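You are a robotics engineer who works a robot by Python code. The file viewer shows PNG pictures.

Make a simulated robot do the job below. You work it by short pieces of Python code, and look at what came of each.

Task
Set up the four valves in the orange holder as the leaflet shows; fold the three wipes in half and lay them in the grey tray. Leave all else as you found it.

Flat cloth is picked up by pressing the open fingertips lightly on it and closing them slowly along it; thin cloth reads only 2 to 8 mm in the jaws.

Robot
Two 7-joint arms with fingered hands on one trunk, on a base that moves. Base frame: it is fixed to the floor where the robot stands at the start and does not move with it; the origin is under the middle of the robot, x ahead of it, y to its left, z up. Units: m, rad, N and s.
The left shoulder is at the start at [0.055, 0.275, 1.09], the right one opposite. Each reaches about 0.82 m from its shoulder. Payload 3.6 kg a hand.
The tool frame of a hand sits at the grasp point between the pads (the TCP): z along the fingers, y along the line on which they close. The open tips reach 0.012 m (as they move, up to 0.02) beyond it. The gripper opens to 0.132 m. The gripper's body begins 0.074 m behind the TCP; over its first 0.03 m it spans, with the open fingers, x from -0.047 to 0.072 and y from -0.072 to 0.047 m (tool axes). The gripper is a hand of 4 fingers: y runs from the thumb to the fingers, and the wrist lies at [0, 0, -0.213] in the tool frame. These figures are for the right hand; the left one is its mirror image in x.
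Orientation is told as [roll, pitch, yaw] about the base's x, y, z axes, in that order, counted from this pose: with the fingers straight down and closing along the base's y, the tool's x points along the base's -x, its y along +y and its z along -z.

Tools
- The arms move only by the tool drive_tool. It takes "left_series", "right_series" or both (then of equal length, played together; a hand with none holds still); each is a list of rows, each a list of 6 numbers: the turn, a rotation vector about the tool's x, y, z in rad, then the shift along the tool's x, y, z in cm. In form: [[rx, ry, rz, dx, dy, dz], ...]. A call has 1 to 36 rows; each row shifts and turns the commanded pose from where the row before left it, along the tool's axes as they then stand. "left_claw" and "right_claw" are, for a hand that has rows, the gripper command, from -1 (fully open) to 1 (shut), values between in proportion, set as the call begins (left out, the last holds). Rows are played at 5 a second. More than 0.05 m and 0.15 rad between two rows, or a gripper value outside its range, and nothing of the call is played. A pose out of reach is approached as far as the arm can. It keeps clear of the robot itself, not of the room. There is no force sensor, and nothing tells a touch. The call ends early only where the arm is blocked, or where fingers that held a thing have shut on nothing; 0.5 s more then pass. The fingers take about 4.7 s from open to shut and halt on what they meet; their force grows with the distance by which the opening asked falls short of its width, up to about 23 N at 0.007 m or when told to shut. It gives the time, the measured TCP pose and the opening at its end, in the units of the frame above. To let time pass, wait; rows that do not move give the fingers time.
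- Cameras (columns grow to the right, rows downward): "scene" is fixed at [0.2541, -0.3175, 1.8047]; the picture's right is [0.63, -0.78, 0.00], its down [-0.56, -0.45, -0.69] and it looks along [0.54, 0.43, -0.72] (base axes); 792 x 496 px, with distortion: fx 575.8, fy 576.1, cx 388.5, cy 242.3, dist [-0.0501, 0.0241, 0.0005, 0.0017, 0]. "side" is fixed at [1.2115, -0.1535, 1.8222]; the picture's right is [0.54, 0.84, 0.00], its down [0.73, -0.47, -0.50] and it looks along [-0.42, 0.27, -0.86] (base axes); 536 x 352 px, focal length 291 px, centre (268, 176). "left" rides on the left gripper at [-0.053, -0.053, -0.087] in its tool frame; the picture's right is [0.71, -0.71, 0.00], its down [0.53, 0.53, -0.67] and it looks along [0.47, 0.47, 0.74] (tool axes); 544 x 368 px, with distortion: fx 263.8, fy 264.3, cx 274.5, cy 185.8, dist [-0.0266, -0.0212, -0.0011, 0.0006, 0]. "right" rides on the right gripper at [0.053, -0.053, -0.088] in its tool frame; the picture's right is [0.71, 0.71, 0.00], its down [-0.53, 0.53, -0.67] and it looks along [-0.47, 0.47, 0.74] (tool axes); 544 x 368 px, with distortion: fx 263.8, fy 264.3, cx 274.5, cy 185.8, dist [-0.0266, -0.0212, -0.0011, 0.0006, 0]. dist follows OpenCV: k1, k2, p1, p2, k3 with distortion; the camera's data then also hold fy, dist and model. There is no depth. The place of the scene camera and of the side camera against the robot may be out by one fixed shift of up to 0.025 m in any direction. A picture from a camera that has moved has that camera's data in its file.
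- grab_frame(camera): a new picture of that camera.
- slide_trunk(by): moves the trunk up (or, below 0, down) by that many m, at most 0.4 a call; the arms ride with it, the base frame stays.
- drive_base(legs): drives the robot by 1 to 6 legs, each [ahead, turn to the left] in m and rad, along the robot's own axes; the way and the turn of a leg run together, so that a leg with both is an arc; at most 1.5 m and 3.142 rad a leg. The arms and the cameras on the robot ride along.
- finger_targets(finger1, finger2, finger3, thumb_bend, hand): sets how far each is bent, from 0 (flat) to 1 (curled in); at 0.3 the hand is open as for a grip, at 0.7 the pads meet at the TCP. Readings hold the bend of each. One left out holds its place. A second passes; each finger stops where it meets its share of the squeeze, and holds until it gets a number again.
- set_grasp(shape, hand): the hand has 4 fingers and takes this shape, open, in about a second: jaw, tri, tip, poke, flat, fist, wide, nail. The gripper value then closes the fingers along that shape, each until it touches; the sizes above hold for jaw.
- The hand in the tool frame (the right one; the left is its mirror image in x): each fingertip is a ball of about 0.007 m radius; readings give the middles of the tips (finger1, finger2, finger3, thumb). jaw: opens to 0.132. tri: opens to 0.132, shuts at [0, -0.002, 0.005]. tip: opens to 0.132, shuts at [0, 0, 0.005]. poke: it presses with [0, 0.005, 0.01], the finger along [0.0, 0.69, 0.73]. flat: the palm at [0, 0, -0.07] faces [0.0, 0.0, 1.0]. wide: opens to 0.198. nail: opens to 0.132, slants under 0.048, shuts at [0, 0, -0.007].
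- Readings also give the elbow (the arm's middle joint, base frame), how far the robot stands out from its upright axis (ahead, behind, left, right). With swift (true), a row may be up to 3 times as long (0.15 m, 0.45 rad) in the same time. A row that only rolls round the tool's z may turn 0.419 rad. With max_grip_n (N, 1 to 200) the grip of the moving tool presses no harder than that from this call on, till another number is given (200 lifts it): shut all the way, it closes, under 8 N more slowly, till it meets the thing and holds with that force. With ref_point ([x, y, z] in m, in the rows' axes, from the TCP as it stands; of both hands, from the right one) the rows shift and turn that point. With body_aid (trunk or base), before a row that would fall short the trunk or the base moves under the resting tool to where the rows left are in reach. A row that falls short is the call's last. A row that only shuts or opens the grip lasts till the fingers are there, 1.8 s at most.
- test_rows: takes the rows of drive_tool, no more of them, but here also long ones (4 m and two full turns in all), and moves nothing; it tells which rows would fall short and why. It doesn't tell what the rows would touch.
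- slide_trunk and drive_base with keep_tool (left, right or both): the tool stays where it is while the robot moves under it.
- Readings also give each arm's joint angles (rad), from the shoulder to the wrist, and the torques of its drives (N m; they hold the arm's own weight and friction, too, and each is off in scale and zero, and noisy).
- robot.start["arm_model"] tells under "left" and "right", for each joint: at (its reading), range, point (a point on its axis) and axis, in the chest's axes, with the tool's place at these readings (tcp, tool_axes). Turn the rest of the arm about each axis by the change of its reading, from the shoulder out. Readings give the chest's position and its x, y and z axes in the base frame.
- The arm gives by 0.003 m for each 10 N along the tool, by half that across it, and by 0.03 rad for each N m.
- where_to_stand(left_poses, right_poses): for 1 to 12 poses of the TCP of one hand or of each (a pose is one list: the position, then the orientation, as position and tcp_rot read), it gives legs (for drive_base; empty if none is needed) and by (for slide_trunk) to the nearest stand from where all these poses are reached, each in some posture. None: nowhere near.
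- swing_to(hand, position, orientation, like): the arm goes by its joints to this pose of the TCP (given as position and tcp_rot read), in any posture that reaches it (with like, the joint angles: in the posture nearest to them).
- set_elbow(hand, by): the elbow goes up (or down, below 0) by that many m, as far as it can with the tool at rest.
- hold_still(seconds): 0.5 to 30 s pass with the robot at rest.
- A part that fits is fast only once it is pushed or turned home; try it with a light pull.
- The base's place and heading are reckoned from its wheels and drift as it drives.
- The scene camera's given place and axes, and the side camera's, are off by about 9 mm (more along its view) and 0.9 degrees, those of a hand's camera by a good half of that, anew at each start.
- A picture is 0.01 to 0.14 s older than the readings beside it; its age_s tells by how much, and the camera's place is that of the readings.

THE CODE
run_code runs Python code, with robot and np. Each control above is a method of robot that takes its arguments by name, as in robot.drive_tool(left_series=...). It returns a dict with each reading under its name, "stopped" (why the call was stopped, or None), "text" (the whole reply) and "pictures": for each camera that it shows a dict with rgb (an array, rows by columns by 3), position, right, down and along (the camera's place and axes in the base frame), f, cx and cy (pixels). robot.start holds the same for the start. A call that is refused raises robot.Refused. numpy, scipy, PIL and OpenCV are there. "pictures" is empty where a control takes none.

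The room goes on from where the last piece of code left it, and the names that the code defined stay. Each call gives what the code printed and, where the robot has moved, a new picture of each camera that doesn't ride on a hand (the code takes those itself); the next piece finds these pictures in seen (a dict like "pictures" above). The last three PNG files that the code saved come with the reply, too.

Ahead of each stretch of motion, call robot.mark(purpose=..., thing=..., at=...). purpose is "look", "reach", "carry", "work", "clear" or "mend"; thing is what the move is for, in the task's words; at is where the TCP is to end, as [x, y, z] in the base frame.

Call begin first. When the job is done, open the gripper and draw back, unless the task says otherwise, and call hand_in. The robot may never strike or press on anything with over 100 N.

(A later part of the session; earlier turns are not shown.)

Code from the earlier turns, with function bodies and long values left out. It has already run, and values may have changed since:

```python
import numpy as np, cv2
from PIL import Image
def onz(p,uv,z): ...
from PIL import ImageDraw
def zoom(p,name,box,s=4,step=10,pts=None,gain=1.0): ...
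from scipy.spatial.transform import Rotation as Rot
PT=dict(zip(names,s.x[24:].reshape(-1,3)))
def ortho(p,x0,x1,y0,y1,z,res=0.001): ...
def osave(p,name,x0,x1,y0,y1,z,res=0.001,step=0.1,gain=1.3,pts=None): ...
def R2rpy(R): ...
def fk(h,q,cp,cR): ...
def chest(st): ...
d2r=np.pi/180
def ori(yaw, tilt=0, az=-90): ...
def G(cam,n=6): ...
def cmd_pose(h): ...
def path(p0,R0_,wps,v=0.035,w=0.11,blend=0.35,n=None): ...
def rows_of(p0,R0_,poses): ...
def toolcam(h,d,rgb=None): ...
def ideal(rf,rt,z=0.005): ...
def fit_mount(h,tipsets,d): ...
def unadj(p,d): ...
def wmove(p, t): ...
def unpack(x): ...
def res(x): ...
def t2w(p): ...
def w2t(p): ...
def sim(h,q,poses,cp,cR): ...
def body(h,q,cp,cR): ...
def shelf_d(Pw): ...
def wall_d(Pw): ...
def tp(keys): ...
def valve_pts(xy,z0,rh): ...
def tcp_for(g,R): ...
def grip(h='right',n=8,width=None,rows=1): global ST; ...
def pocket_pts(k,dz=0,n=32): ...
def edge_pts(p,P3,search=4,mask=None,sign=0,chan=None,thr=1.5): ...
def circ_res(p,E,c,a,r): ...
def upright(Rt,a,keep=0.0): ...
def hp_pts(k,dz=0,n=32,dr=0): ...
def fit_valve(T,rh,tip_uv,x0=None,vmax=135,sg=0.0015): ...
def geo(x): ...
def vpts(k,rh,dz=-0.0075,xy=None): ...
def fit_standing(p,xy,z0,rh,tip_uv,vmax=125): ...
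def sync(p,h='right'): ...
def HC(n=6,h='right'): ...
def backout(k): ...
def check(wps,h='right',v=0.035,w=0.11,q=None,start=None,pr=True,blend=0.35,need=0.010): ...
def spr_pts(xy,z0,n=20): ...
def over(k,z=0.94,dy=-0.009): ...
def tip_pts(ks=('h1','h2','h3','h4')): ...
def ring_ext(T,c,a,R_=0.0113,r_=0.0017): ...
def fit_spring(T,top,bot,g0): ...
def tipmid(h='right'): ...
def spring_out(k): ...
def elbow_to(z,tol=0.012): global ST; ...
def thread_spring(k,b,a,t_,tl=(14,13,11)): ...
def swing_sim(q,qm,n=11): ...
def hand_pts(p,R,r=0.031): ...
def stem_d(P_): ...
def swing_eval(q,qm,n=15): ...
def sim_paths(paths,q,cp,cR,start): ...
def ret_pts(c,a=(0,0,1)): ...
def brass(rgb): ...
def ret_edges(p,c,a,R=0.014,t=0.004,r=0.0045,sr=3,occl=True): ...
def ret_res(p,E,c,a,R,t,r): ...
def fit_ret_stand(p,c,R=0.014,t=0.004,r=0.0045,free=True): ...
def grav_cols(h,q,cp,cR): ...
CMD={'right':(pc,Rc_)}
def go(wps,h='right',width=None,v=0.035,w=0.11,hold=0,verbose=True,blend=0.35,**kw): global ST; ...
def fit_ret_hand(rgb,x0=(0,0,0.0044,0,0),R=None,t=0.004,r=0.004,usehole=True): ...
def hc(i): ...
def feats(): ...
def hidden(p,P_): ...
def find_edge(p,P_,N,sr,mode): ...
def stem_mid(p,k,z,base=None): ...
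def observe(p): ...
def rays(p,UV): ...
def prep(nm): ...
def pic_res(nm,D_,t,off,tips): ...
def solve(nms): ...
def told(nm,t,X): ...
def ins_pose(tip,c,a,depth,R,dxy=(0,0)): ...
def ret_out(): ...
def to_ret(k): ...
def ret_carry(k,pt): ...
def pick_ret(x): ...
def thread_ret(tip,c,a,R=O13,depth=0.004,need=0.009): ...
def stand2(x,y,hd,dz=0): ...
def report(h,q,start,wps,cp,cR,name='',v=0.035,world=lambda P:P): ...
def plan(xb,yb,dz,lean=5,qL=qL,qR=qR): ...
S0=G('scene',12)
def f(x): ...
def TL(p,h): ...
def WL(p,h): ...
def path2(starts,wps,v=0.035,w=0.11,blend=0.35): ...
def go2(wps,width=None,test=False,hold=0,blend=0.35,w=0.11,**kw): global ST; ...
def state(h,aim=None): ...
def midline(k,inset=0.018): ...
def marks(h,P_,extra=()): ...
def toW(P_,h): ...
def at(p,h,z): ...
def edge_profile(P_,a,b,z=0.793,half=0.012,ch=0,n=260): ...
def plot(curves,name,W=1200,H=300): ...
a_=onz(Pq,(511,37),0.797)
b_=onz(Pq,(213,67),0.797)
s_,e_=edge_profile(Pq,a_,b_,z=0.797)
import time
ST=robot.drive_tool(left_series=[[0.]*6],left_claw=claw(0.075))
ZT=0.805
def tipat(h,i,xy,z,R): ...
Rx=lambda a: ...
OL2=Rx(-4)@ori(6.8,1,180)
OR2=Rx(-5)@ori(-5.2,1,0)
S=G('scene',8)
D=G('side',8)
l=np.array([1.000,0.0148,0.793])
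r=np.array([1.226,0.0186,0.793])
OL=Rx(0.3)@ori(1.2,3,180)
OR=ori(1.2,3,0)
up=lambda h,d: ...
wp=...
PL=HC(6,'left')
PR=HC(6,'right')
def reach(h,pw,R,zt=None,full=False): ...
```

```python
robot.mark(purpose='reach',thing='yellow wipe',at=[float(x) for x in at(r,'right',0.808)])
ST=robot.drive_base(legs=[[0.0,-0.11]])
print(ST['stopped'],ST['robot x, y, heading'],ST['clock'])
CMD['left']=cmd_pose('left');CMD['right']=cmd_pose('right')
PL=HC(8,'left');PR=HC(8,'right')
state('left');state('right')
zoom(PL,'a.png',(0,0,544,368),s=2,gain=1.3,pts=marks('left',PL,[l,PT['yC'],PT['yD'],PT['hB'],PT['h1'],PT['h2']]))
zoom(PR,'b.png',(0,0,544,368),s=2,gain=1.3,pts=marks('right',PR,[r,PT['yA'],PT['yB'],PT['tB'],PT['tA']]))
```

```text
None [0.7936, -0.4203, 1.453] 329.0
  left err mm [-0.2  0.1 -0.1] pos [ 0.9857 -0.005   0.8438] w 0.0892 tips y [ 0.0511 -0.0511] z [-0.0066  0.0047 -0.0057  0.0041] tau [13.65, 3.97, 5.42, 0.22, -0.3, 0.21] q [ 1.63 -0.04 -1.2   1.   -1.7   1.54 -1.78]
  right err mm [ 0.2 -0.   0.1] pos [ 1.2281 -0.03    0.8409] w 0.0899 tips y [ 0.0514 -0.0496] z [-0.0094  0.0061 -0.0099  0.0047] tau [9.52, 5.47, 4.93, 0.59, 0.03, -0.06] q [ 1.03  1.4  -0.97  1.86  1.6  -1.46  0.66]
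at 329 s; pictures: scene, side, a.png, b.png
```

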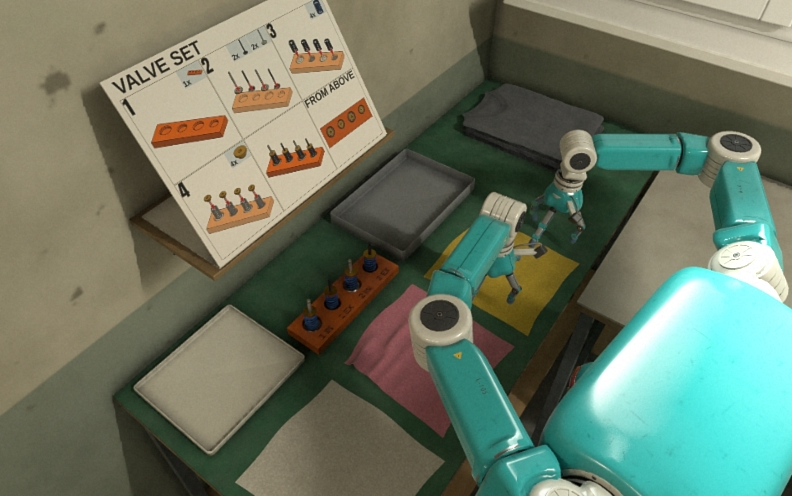

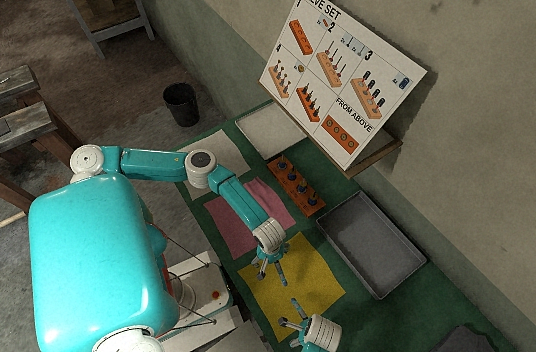

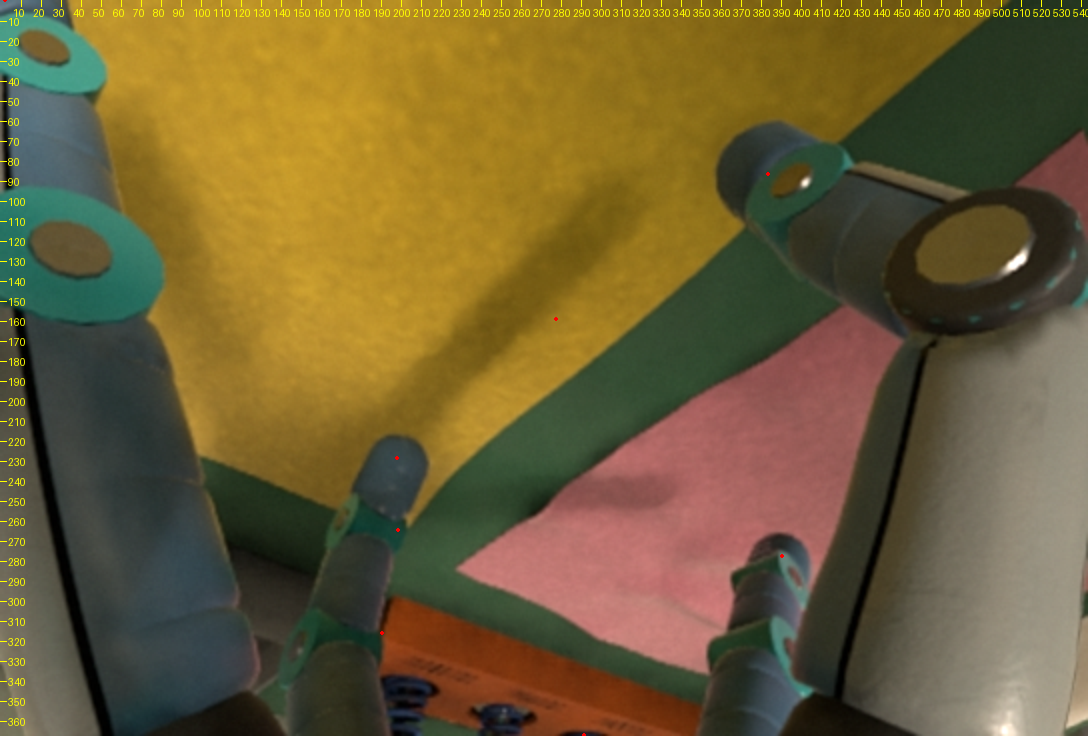

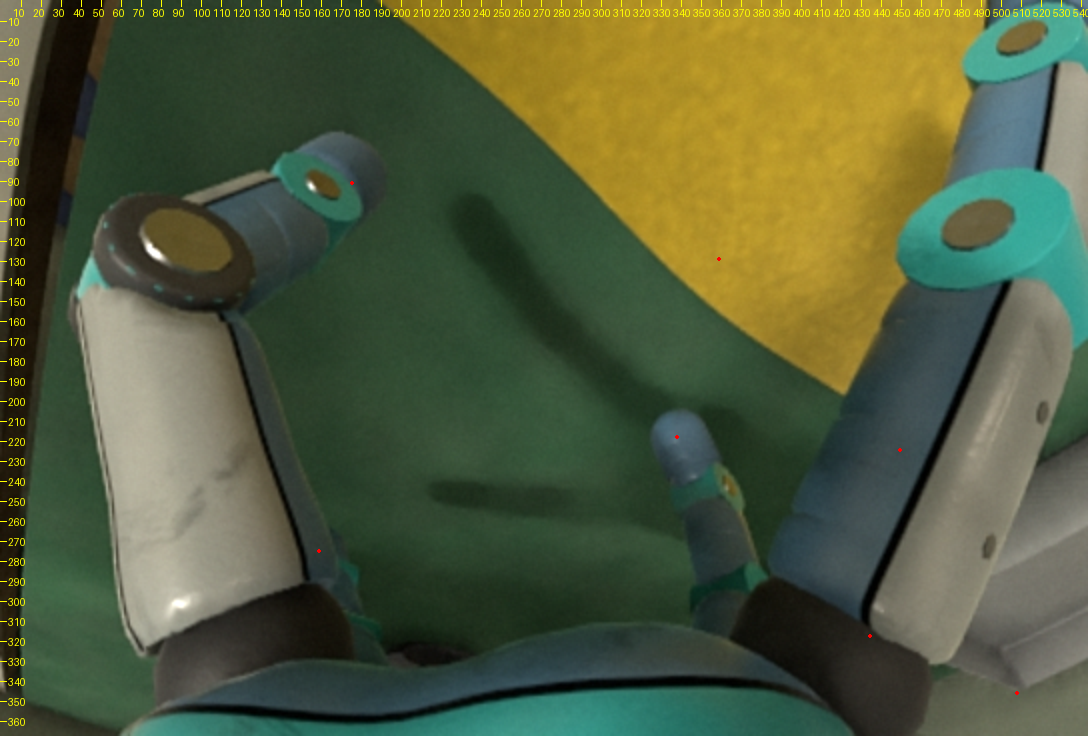

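```python
def ok2(wps,**k):
    hs=list(wps[0][0]); P=path2({h:CMD[h] for h in hs},wps,**k)
    t=robot.test_rows(**{h+'_series':rows_of(*CMD[h],P[h]) for h in hs})['text']
    good=t.startswith('every')
    if not good: print(t[:600])
    return good
wp=[({'left':(at(l,'left',0.828),OL),'right':(at(r,'right',0.828),OR)},0.02)]
assert ok2(wp+[({'left':(at(l,'left',0.807),OL),'right':(at(r,'right',0.807),OR)},0.02)])
go2(wp)
PL=HC(8,'left');PR=HC(8,'right');PLw=toW(PL,'left');PRw=toW(PR,'right')
zoom(PL,'a.png',(0,0,544,368),s=2,gain=1.3,pts=marks('left',PL,[l,PT['yC'],PT['hB']]))
zoom(PR,'b.png',(0,0,544,368),s=2,gain=1.3,pts=marks('right',PR,[r,PT['yA'],PT['tB']]))
```

```text
5 rows; t 331.1 None
  left err mm [-0.4  0.4 -0.2] pos [0.9691 0.0124 0.8278] w 0.0892 tips y [ 0.0511 -0.0511] z [-0.0066  0.0047 -0.0057  0.0041] tau [14.55, 3.19, 6.15, 0.97, -0.27, 0.21] q [ 1.6   0.   -1.22  1.01 -1.72  1.52 -1.7 ]
  right err mm [ 0.2  0.4 -0.5] pos [1.1987 0.0154 0.8275] w 0.0899 tips y [ 0.0514 -0.0496] z [-0.0094  0.0061 -0.0099  0.0047] tau [10.87, 6.25, 5.78, 1.4, 0.12, -0.07] q [ 1.1   1.22 -1.01  1.71  1.54 -1.51  0.58]
at 331 s; pictures: scene, side, a.png, b.png
```

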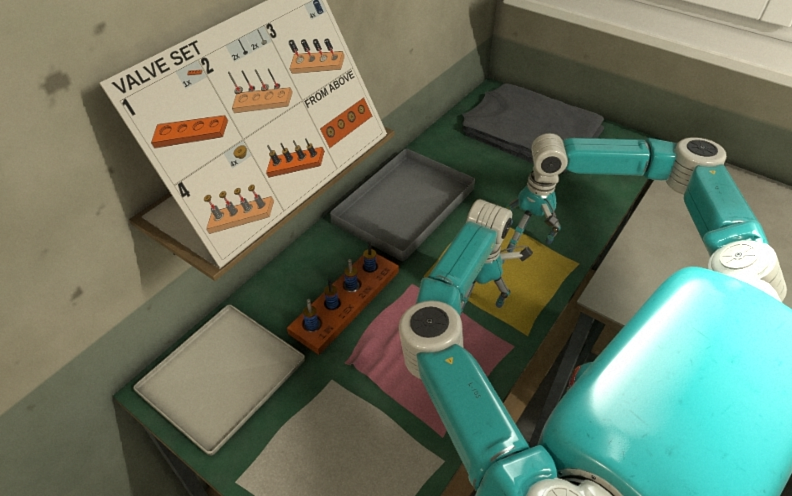

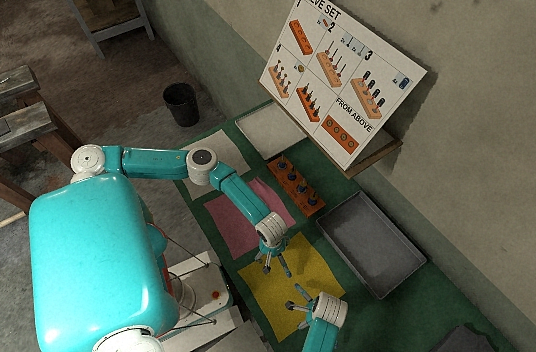

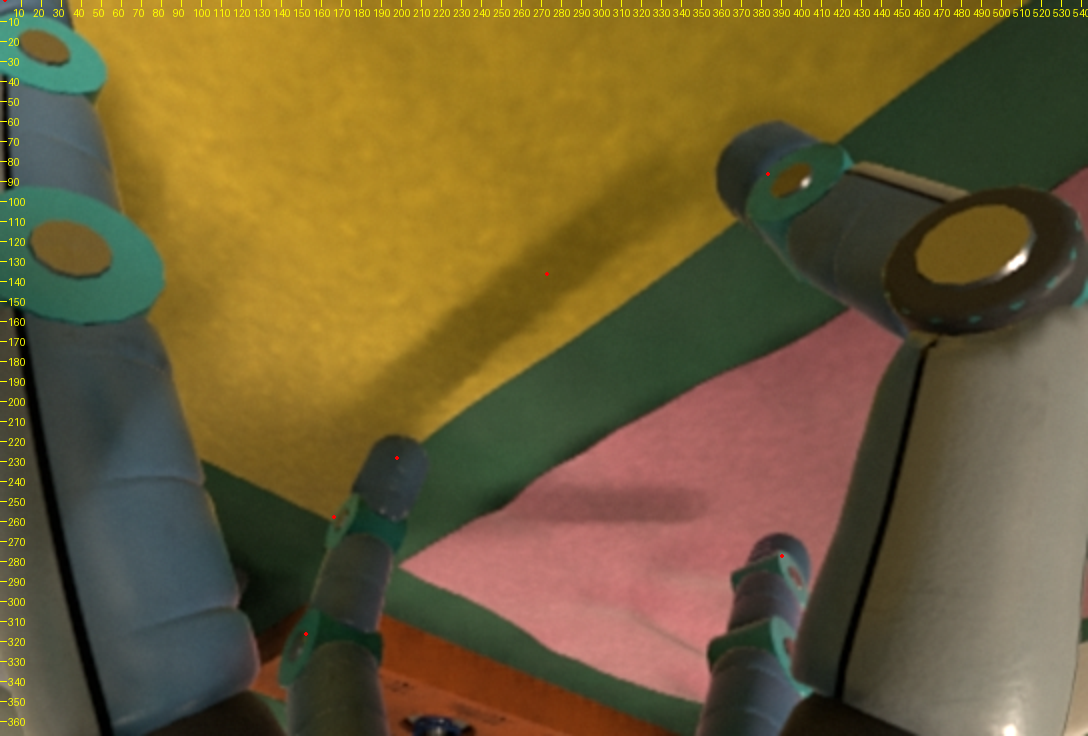

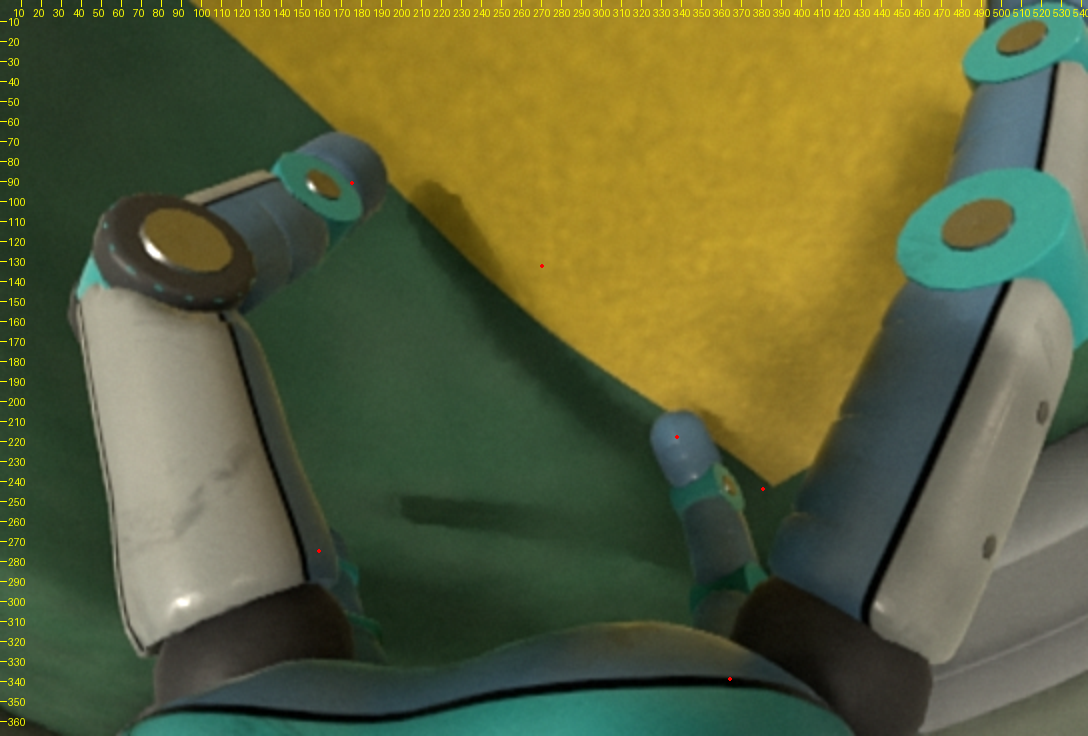

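```python
for z in (0.793,0.796):
    print('z',z)
    print(' L edge',[np.round(onz(PLw,uv,z)[:2],4) for uv in [(512,2),(420,68),(366,112),(300,158),(240,198),(211,220)]],'far',[np.round(onz(PLw,uv,z)[:2],4) for uv in [(102,229),(162,259)]])
    print(' R edge',[np.round(onz(PRw,uv,z)[:2],4) for uv in [(100,3),(165,63),(196,92),(260,150),(330,204),(385,242)]])
print(PT['yC'],PT['yA'])
s2,e2=edge_profile(S0,PT['yD'],PT['yC']);s5,e5=edge_profile(S0,PT['yB'],PT['yA'])
print('true L',[(round(PT['yD'][1]+s2[i],3),round(PT['yD'][0]-e2[i],4)) for i in range(10,260,30)])
print('true R',[(round(PT['yB'][1]+s5[i],3),round(PT['yB'][0]-e5[i],4)) for i in range(10,260,30)])
```

```text
z 0.793
 L edge [array([ 0.9809, -0.0896]), array([ 0.9817, -0.0515]), array([ 0.9802, -0.0249]), array([0.9815, 0.0134]), array([0.9841, 0.058 ]), array([0.9841, 0.0867])] far [array([1.0303, 0.1529]), array([0.983 , 0.1516])]
 R edge [array([ 1.2313, -0.0725]), array([ 1.2337, -0.0406]), array([ 1.2352, -0.0228]), array([1.238 , 0.0219]), array([1.2367, 0.0855]), array([1.2323, 0.1522])]
z 0.796
 L edge [array([ 0.9826, -0.0882]), array([ 0.9833, -0.051 ]), array([ 0.9818, -0.0251]), array([0.9831, 0.0121]), array([0.9856, 0.0555]), array([0.9857, 0.0835])] far [array([1.0306, 0.148 ]), array([0.9845, 0.1467])]
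 R edge [array([ 1.23  , -0.0716]), array([ 1.2324, -0.0404]), array([ 1.2339, -0.0231]), array([1.2366, 0.0207]), array([1.2353, 0.0827]), array([1.231 , 0.1478])]
[0.9812 0.1479 0.7929] [1.2358 0.1522 0.7929]
true L [(np.float64(-0.104), np.float64(0.9826)), (np.float64(-0.075), np.float64(0.9847)), (np.float64(-0.045), np.float64(0.9842)), (np.float64(-0.015), np.float64(0.9842)), (np.float64(0.015), np.float64(0.9845)), (np.float64(0.045), np.float64(0.9864)), (np.float64(0.075), np.float64(0.9884)), (np.float64(0.105), np.float64(0.9871)), (np.float64(0.135), np.float64(0.9839))]
true R [(np.float64(-0.101), np.float64(1.2351)), (np.float64(-0.071), np.float64(1.2342)), (np.float64(-0.041), np.float64(1.236)), (np.float64(-0.011), np.float64(1.2396)), (np.float64(0.019), np.float64(1.2424)), (np.float64(0.049), np.float64(1.2414)), (np.float64(0.079), np.float64(1.2396)), (np.float64(0.109), np.float64(1.237)), (np.float64(0.139), np.float64(1.2358))]
at 331 s; pictures: none, as the robot has not moved
```

```python
l=np.array([0.9975,0.016,0.793]); r=np.array([1.2225,0.018,0.793])
T0={h:np.array(ST[h+'_joint torques']) for h in ('left','right')}
wp=[({'left':(at(l,'left',0.816),OL),'right':(at(r,'right',0.816),OR)},0.008),({'left':(at(l,'left',0.8075),OL),'right':(at(r,'right',0.8075),OR)},0.004)]
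go2(wp)
def force(h,t0):
    cp,cR=chest(ST); p_,R_,pts,axs=fk(h,ST[h+'_joint angles'],cp,cR); Jz=np.cross(axs,p_-pts)[:,2]
    dt=np.array(ST[h+'_joint torques'])-t0
    return round(float(-(Jz@dt)/(Jz@Jz)),1)
print([force(h,T0[h]) for h in T0],ST['left_tcp_rot'],R2rpy(OL),ST['right_tcp_rot'],R2rpy(OR))
```

```text
6 rows; t 332.8 None
  left err mm [ 0.5 -0.   2.9] pos [0.9675 0.0131 0.8104] w 0.089 tips y [ 0.0511 -0.0511] z [-0.0066  0.0047 -0.0057  0.0041] tau [12.13, 2.8, 3.11, 0.85, -0.34, 0.6] q [ 1.57 -0.   -1.24  1.   -1.73  1.49 -1.71]
  right err mm [0.4 0.1 2.2] pos [1.1954 0.0145 0.8097] w 0.0897 tips y [ 0.0507 -0.0496] z [-0.0094  0.0058 -0.0099  0.0047] tau [9.73, 4.7, 3.44, 1.36, 0.23, -0.17] q [ 1.07  1.2  -1.02  1.71  1.51 -1.48  0.58]
[7.5, 4.8] [np.float64(-0.0007046901241698229), np.float64(-0.05109042814843745), np.float64(0.01825636592640928)] [ 0.0041 -0.0525  0.0207] [0.003, 0.047, 0.015] [0.0011 0.0523 0.021 ]
at 333 s; pictures: scene, side
```

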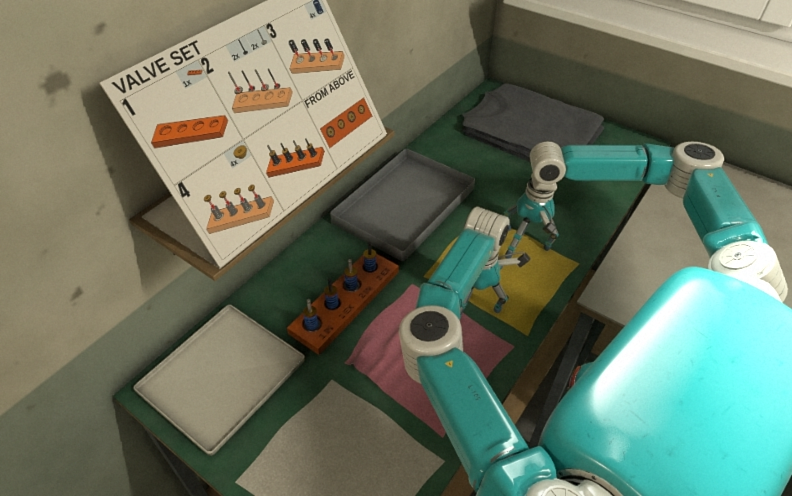

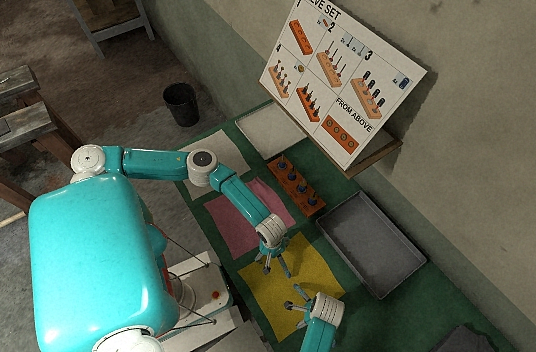

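```python
def gather(hs,n1=10,rise=0.002,n2=4,n3=4,**kw):
    global ST
    a={}
    for h in hs:
        p,R=CMD[h]; poses=[(p,R)]*n1+[(p+[0,0,rise*(i+1)/n2],R) for i in range(n2)]; poses+=[poses[-1]]*n3
        a[h+'_series']=rows_of(p,R,poses); a[h+'_claw']=1.0; CMD[h]=poses[-1]
    ST=robot.drive_tool(**a,**kw); print('t',ST['clock'],ST['stopped'])
    for h in hs:
        if ST['stopped']: CMD[h]=cmd_pose(h)
        state(h); print('   ',ST[h+'_bend'])
robot.mark(purpose='work',thing='yellow wipe',at=[float(x) for x in CMD['right'][0]])
gather(('left','right'))
time.sleep(1.0)
PL=HC(4,'left');PR=HC(4,'right');S=G('scene',6);D=G('side',6)
zoom(PL,'a.png',(0,0,544,368),s=2,gain=1.3)
zoom(PR,'b.png',(0,0,544,368),s=2,gain=1.3)
osave(D,'c.png',0.9,1.35,-0.2,0.25,0.795,res=0.0005,step=0.05,gain=1.6,pts=[PT['y'+c] for c in 'ABCD'])
```

```text
t 335.4 stopped in row 1 (left hand): the held thing left the tool; the commanded pose is now the measured one
  left err mm [-0.3  0.1  1.9] pos [0.9671 0.0143 0.8112] w 0.038 tips y [ 0.0095 -0.0416] z [-0.0092  0.0059 -0.0057  0.0051] tau [12.41, 1.07, 4.74, 2.11, 0.33, 0.31] q [ 1.57 -0.   -1.24  1.   -1.73  1.49 -1.71]
    [0.06, 0.68, 0.09, 0.48]
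  right err mm [-0.4  1.5  0.2] pos [1.1953 0.0146 0.8098] w 0.0731 tips y [ 0.0466 -0.0389] z [-0.0086  0.0055 -0.0082  0.0051] tau [9.78, 5.87, 4.59, 1.4, 0.16, -0.09] q [ 1.07  1.2  -1.02  1.71  1.51 -1.48  0.58]
    [0.08, 0.46, 0.06, 0.5]
at 337 s; pictures: scene, side, a.png, b.png, c.png
```

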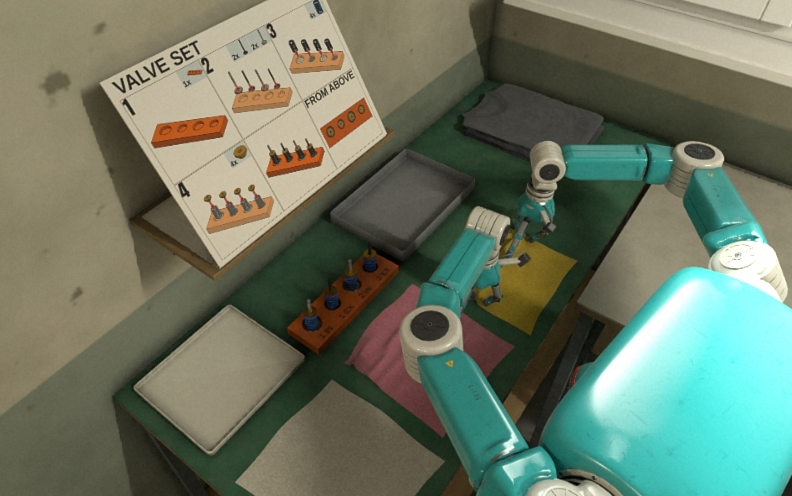

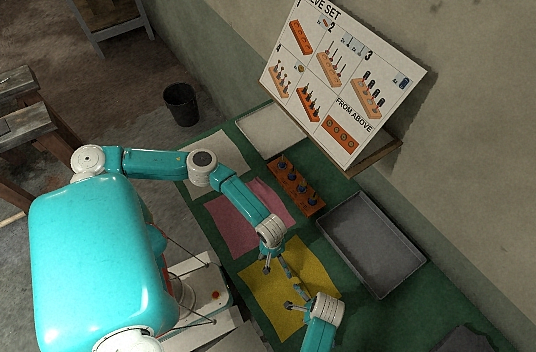

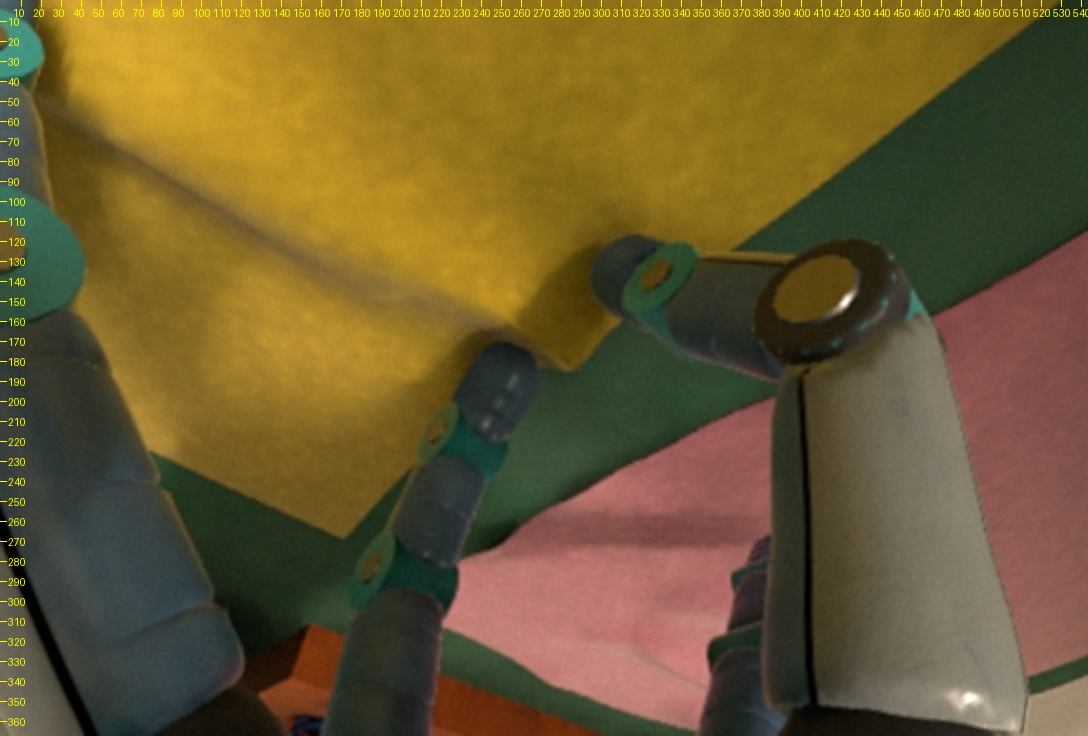

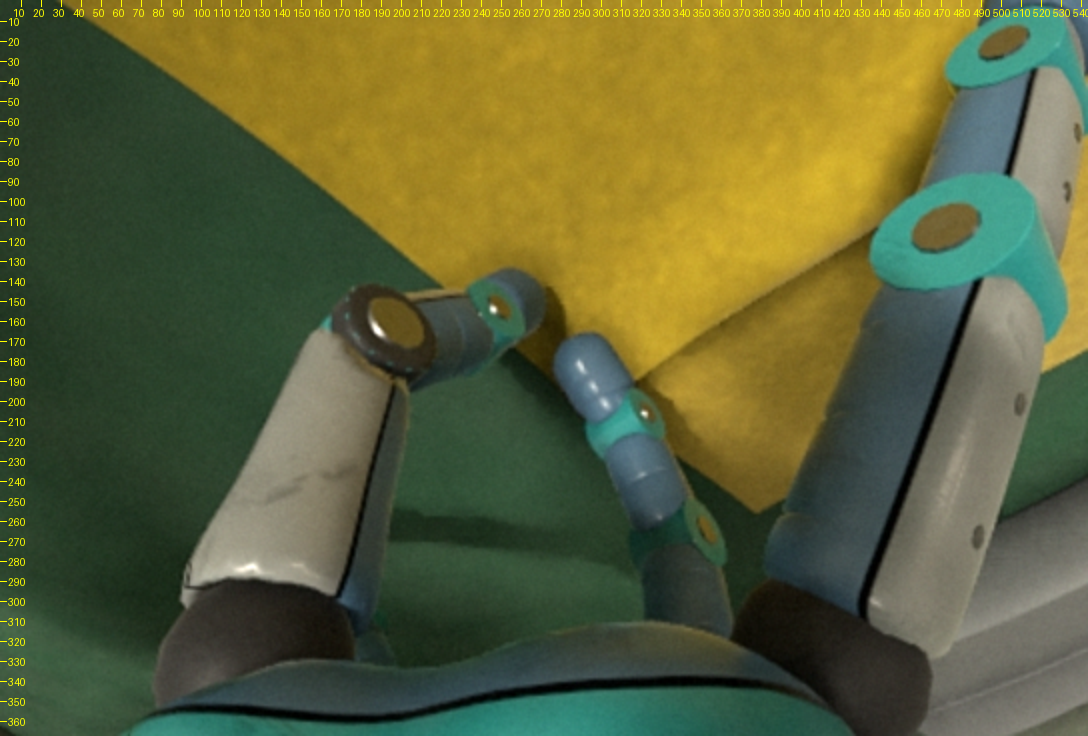

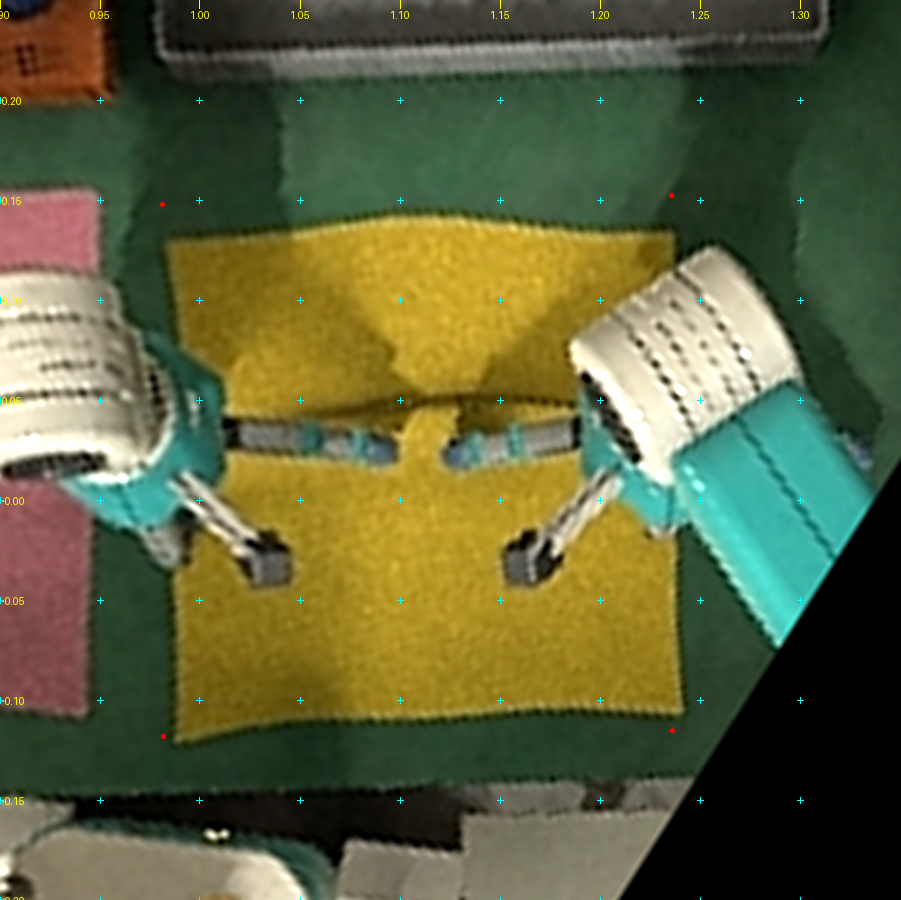

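```python
robot.mark(purpose='mend',thing='yellow wipe',at=[float(x) for x in at(r,'right',0.824)])
# open a little first on the way up so that nothing is lifted
go2([({'left':(at(l,'left',0.824),OL),'right':(at(r,'right',0.824),OR)},0.004)],width=0.075,hold=5)
time.sleep(0.8)
PL=HC(6,'left');PR=HC(6,'right');S=G('scene',6);D=G('side',8);PLw=toW(PL,'left');PRw=toW(PR,'right')
zoom(PL,'a.png',(0,0,544,368),s=2,gain=1.3)
zoom(PR,'b.png',(0,0,544,368),s=2,gain=1.3)
osave(D,'c.png',0.9,1.35,-0.2,0.25,0.795,res=0.0005,step=0.05,gain=1.6,pts=[PT['y'+c] for c in 'ABCD'])
```

```text
6 rows; t 341.4 None
  left err mm [ 0.3 -0.7 -0.2] pos [0.9673 0.0125 0.8238] w 0.0754 tips y [ 0.0439 -0.0439] z [-0.0092  0.0047 -0.0092  0.0051] tau [14.14, 3.29, 6.41, 1.37, -0.31, 0.26] q [ 1.59  0.01 -1.23  1.02 -1.72  1.51 -1.7 ]
  right err mm [ 0.1  1.1 -0.5] pos [1.1951 0.0155 0.8235] w 0.0761 tips y [ 0.0453 -0.0445] z [-0.0104  0.005  -0.0097  0.005 ] tau [11.03, 5.68, 5.18, 1.06, 0.1, 0.03] q [ 1.09  1.2  -1.01  1.71  1.53 -1.51  0.58]
at 341 s; pictures: scene, side, a.png, b.png, c.png
```

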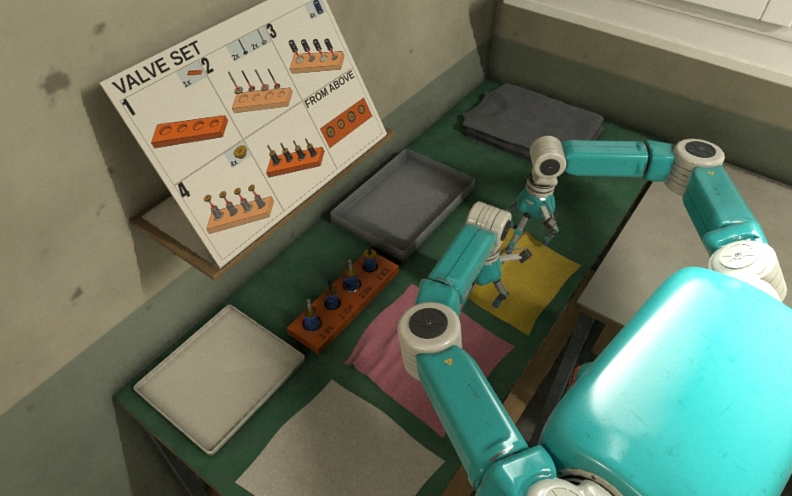

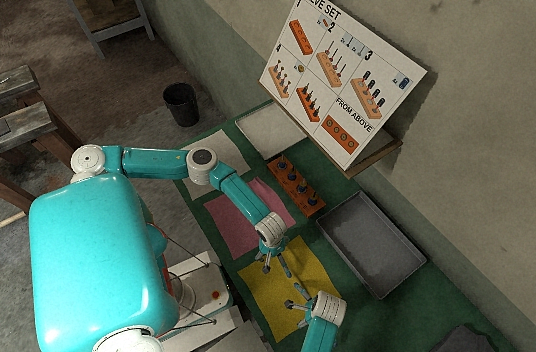

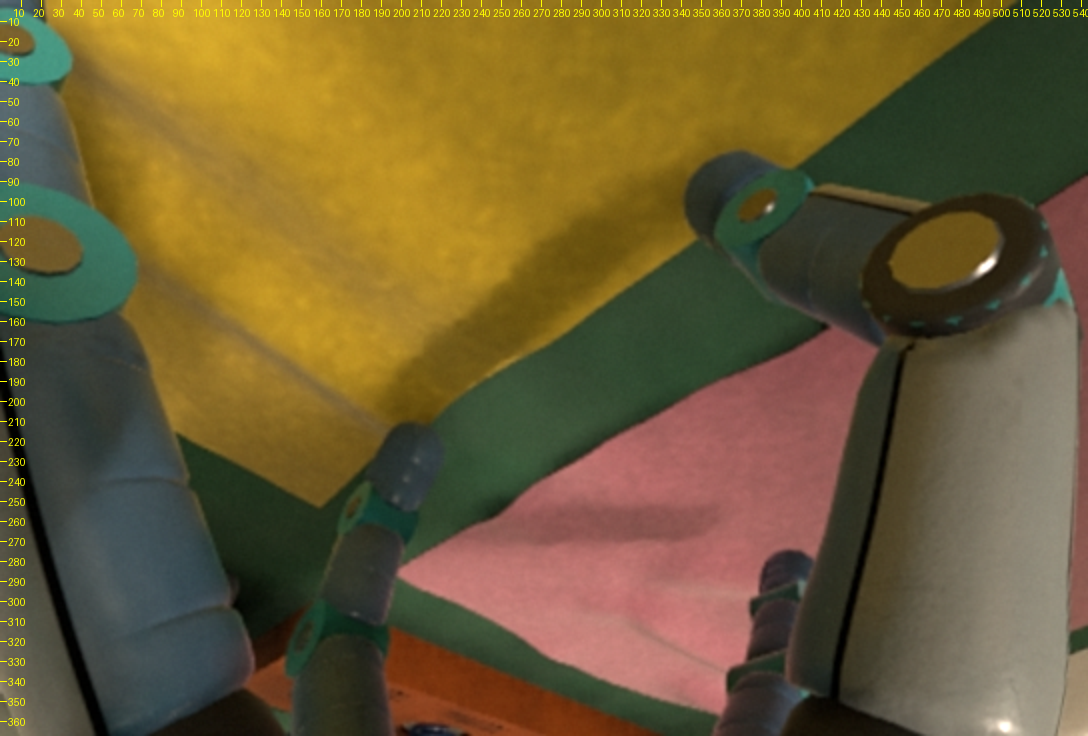

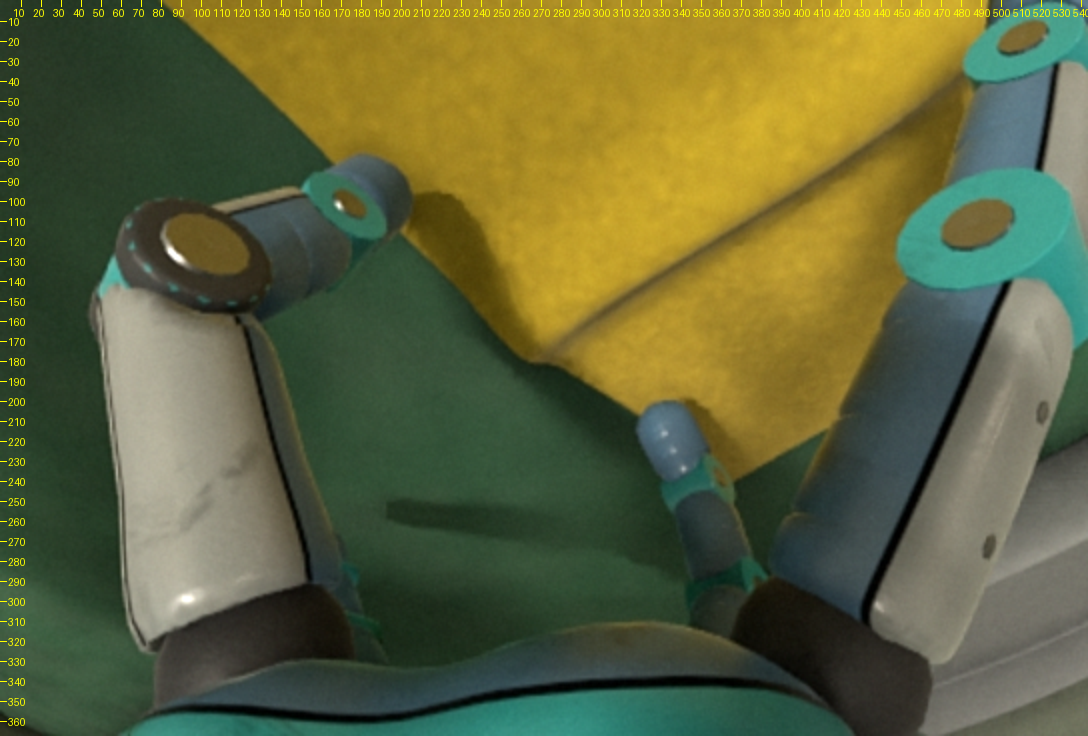

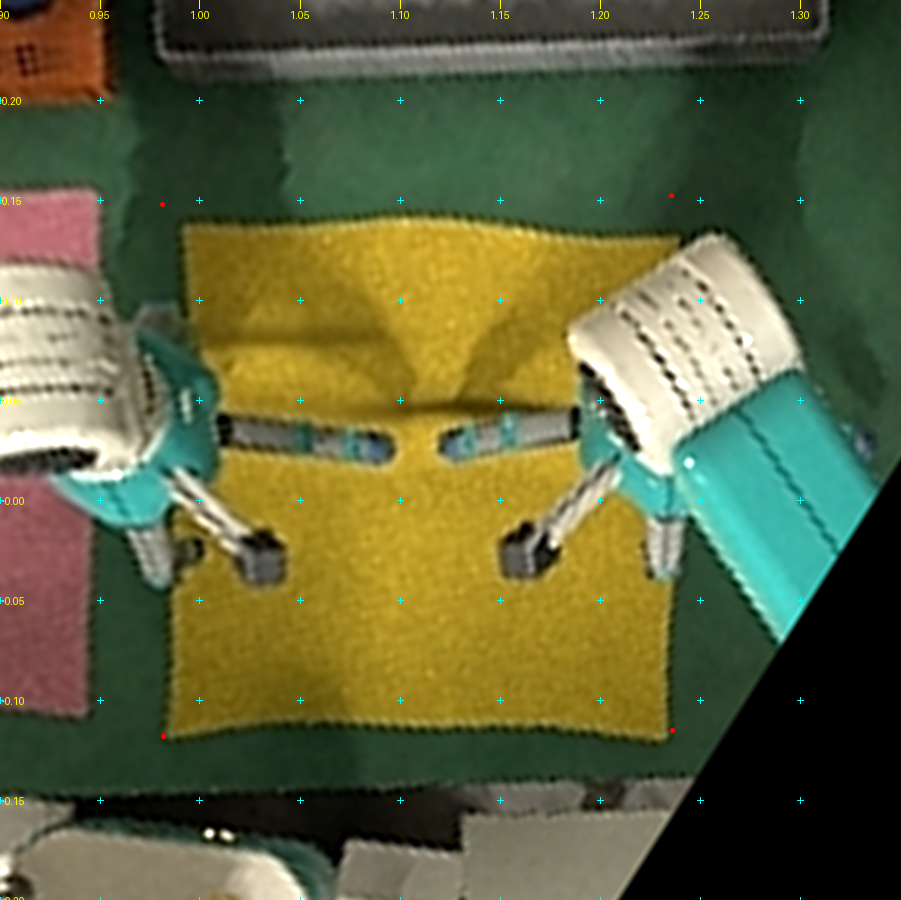

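```python
def enh(img,sig=25,k=3.5):
    g=img.astype(float).mean(2); b=cv2.GaussianBlur(g,(0,0),sig); s_=cv2.GaussianBlur(g,(0,0),1.5)
    return np.clip(128+k*128*(s_-b)/(b+5),0,255).astype(np.uint8)
def oenh(P_,name,x0,x1,y0,y1,z=0.795,res=0.0004,step=0.02):
    im=Image.fromarray(enh(ortho(P_,x0,x1,y0,y1,z,res))).convert('RGB'); d=ImageDraw.Draw(im)
    for x in np.arange(np.ceil(x0/step)*step,x1,step): d.text(((x-x0)/res-10,0),'%.2f'%x,fill=(255,255,0)); d.line([((x-x0)/res,10),((x-x0)/res,18)],fill=(255,255,0))
    for y in np.arange(np.ceil(y0/step)*step,y1,step): d.text((0,(y1-y)/res-5),'%.2f'%y,fill=(255,255,0))
    im.save(name)
S=G('scene',25);D=G('side',25)
oenh(S,'a.png',0.66,0.98,-0.14,0.19)
oenh(D,'b.png',0.66,0.98,-0.14,0.19)
oenh(D,'c.png',0.96,1.28,-0.14,0.19)
```

```text
at 341 s; pictures: a.png, b.png, c.png
```

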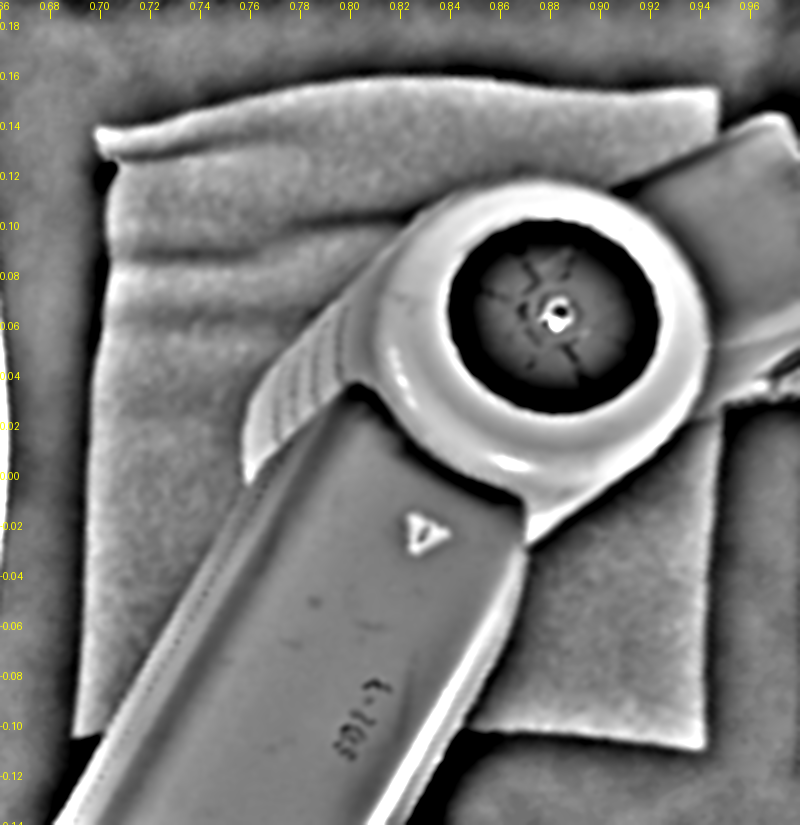

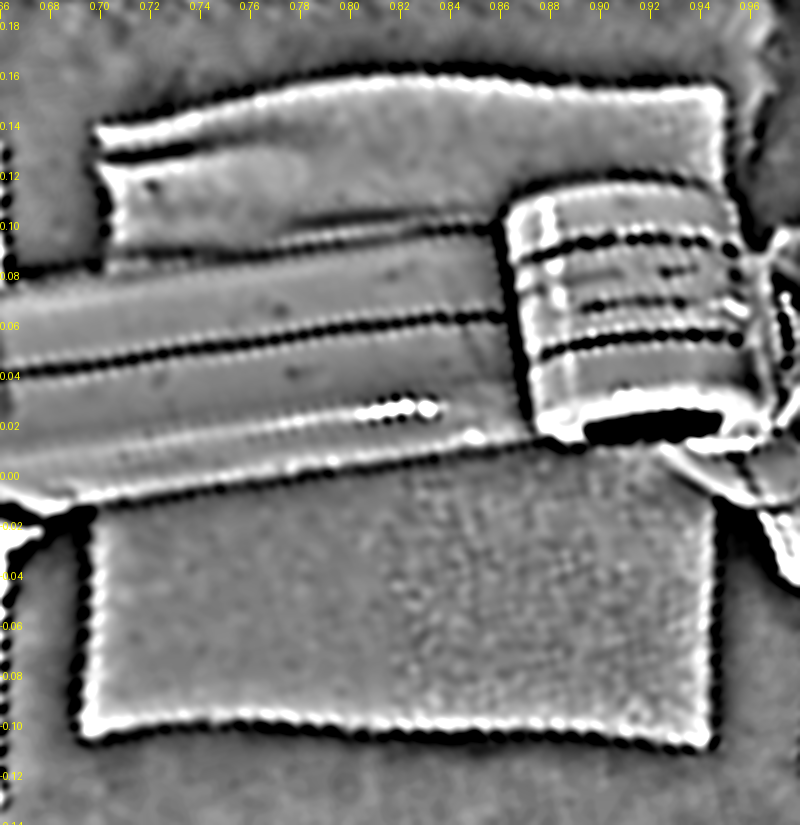

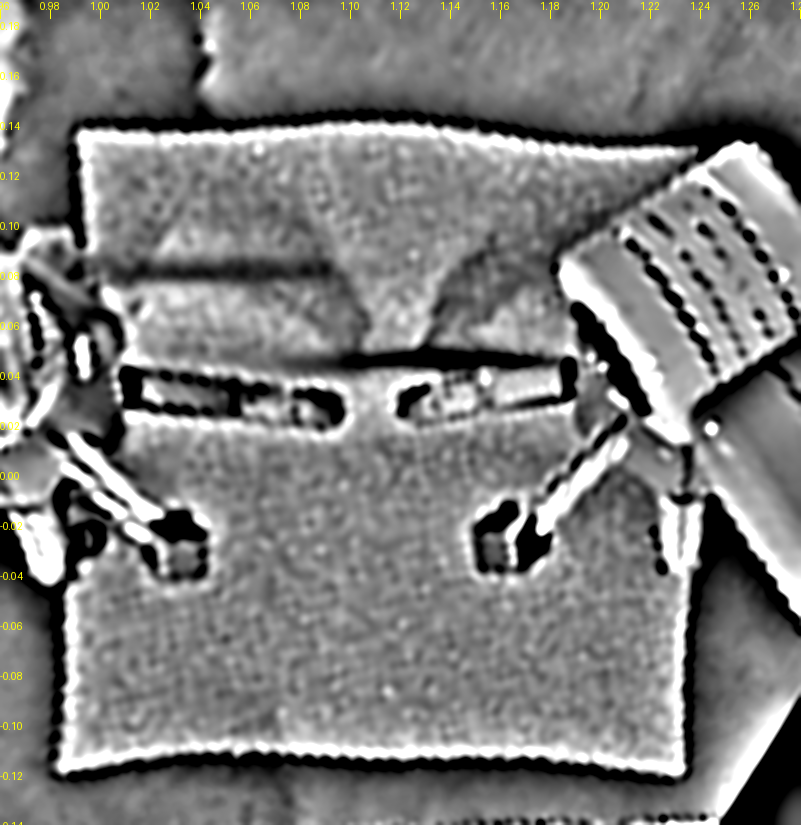

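```python
from scipy.interpolate import BSpline, CubicSpline
def basis(u,N,kind):
    t=u*N; B=np.zeros((len(u),N+3)); i=np.clip(np.floor(t).astype(int),0,N-1); f=t-i
    if kind=='lin': W=np.c_[0*f,1-f,f,0*f]
    elif kind=='cr': W=np.c_[(-f**3+2*f*f-f)/2,(3*f**3-5*f*f+2)/2,(-3*f**3+4*f*f+f)/2,(f**3-f*f)/2]
    else: W=np.c_[(1-f)**3/6,(3*f**3-6*f*f+4)/6,(-3*f**3+3*f*f+3*f+1)/6,f**3/6]
    for k in range(4): B[np.arange(len(u)),i+k]+=W[:,k]
    B[:,1]+=2*B[:,0];B[:,2]-=B[:,0];B[:,N+1]+=2*B[:,N+2];B[:,N]-=B[:,N+2]
    return B[:,1:N+2]
def fits(s_,e_,L,lab):
    ok=np.isfinite(e_);u=s_[ok]/L;y=e_[ok]
    for kind in ('lin','cr','bs'):
        print(lab,kind,[ (N,int(1e6*np.std(y-basis(u,N,kind)@np.linalg.lstsq(basis(u,N,kind),y,rcond=None)[0]))) for N in range(5,11)])
fits(s_,e_,np.linalg.norm((a_-b_)[:2]),'far(hand)')
for lab,(c0,c1),ks in (('right','BA','wpy'),('left','DC','py'),('far','CA','wpy'),('near','DB','py')):
    E=[edge_profile(S0,PT[k+c0],PT[k+c1]) for k in ks]; L=np.linalg.norm((PT['p'+c0]-PT['p'+c1])[:2])
    fits(E[-1][0],np.mean([e[1] for e in E],0),L,lab)
```

```text
far(hand) lin [(5, 363), (6, 269), (7, 190), (8, 164), (9, 129), (10, 126)]
far(hand) cr [(5, 272), (6, 186), (7, 135), (8, 122), (9, 105), (10, 103)]
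far(hand) bs [(5, 174), (6, 127), (7, 109), (8, 106), (9, 99), (10, 97)]
right lin [(5, 334), (6, 273), (7, 175), (8, 210), (9, 177), (10, 190)]
right cr [(5, 250), (6, 202), (7, 172), (8, 190), (9, 172), (10, 178)]
right bs [(5, 183), (6, 179), (7, 173), (8, 177), (9, 172), (10, 174)]
left lin [(5, 297), (6, 236), (7, 178), (8, 171), (9, 164), (10, 172)]
left cr [(5, 221), (6, 182), (7, 155), (8, 154), (9, 146), (10, 153)]
left bs [(5, 162), (6, 153), (7, 148), (8, 148), (9, 146), (10, 148)]
far lin [(5, 390), (6, 261), (7, 193), (8, 156), (9, 151), (10, 142)]
far cr [(5, 292), (6, 184), (7, 141), (8, 121), (9, 121), (10, 122)]
far bs [(5, 191), (6, 133), (7, 116), (8, 116), (9, 117), (10, 115)]
near lin [(5, 366), (6, 247), (7, 194), (8, 174), (9, 173), (10, 152)]
near cr [(5, 298), (6, 203), (7, 161), (8, 144), (9, 144), (10, 133)]
near bs [(5, 231), (6, 162), (7, 139), (8, 135), (9, 133), (10, 130)]
at 341 s; pictures: none, as the robot has not moved
```

```python
print(' L edge',[np.round(onz(PLw,uv,0.7945)[:2],4) for uv in [(508,2),(400,80),(348,119),(275,170),(222,207),(159,252)]])
print(' R edge',[np.round(onz(PRw,uv,0.7945)[:2],4) for uv in [(82,2),(165,80),(202,118),(255,172),(318,207),(367,239)]])
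for lean in (3,5,7,9):
    O=Rx(-4)@ori(1.2,lean,180)
    xs=[x for x in np.arange(0.97,1.05,0.005) if reach('left',[x,0.062,0.8],O,0.808)]
    print(lean,round(max(xs),3) if xs else None)
```

```text
L edge [array([ 0.983 , -0.0856]), array([ 0.9839, -0.0426]), array([ 0.9839, -0.0178]), array([0.9857, 0.0254]), array([0.9875, 0.0669]), array([0.9899, 0.1365])]
 R edge [array([ 1.2295, -0.0762]), array([ 1.2338, -0.0362]), array([ 1.2376, -0.0135]), array([1.2444, 0.0278]), array([1.2374, 0.0769]), array([1.2335, 0.1305])]
3 0.985
5 0.99
7 1.0
9 1.005
at 341 s; pictures: scene, side
```

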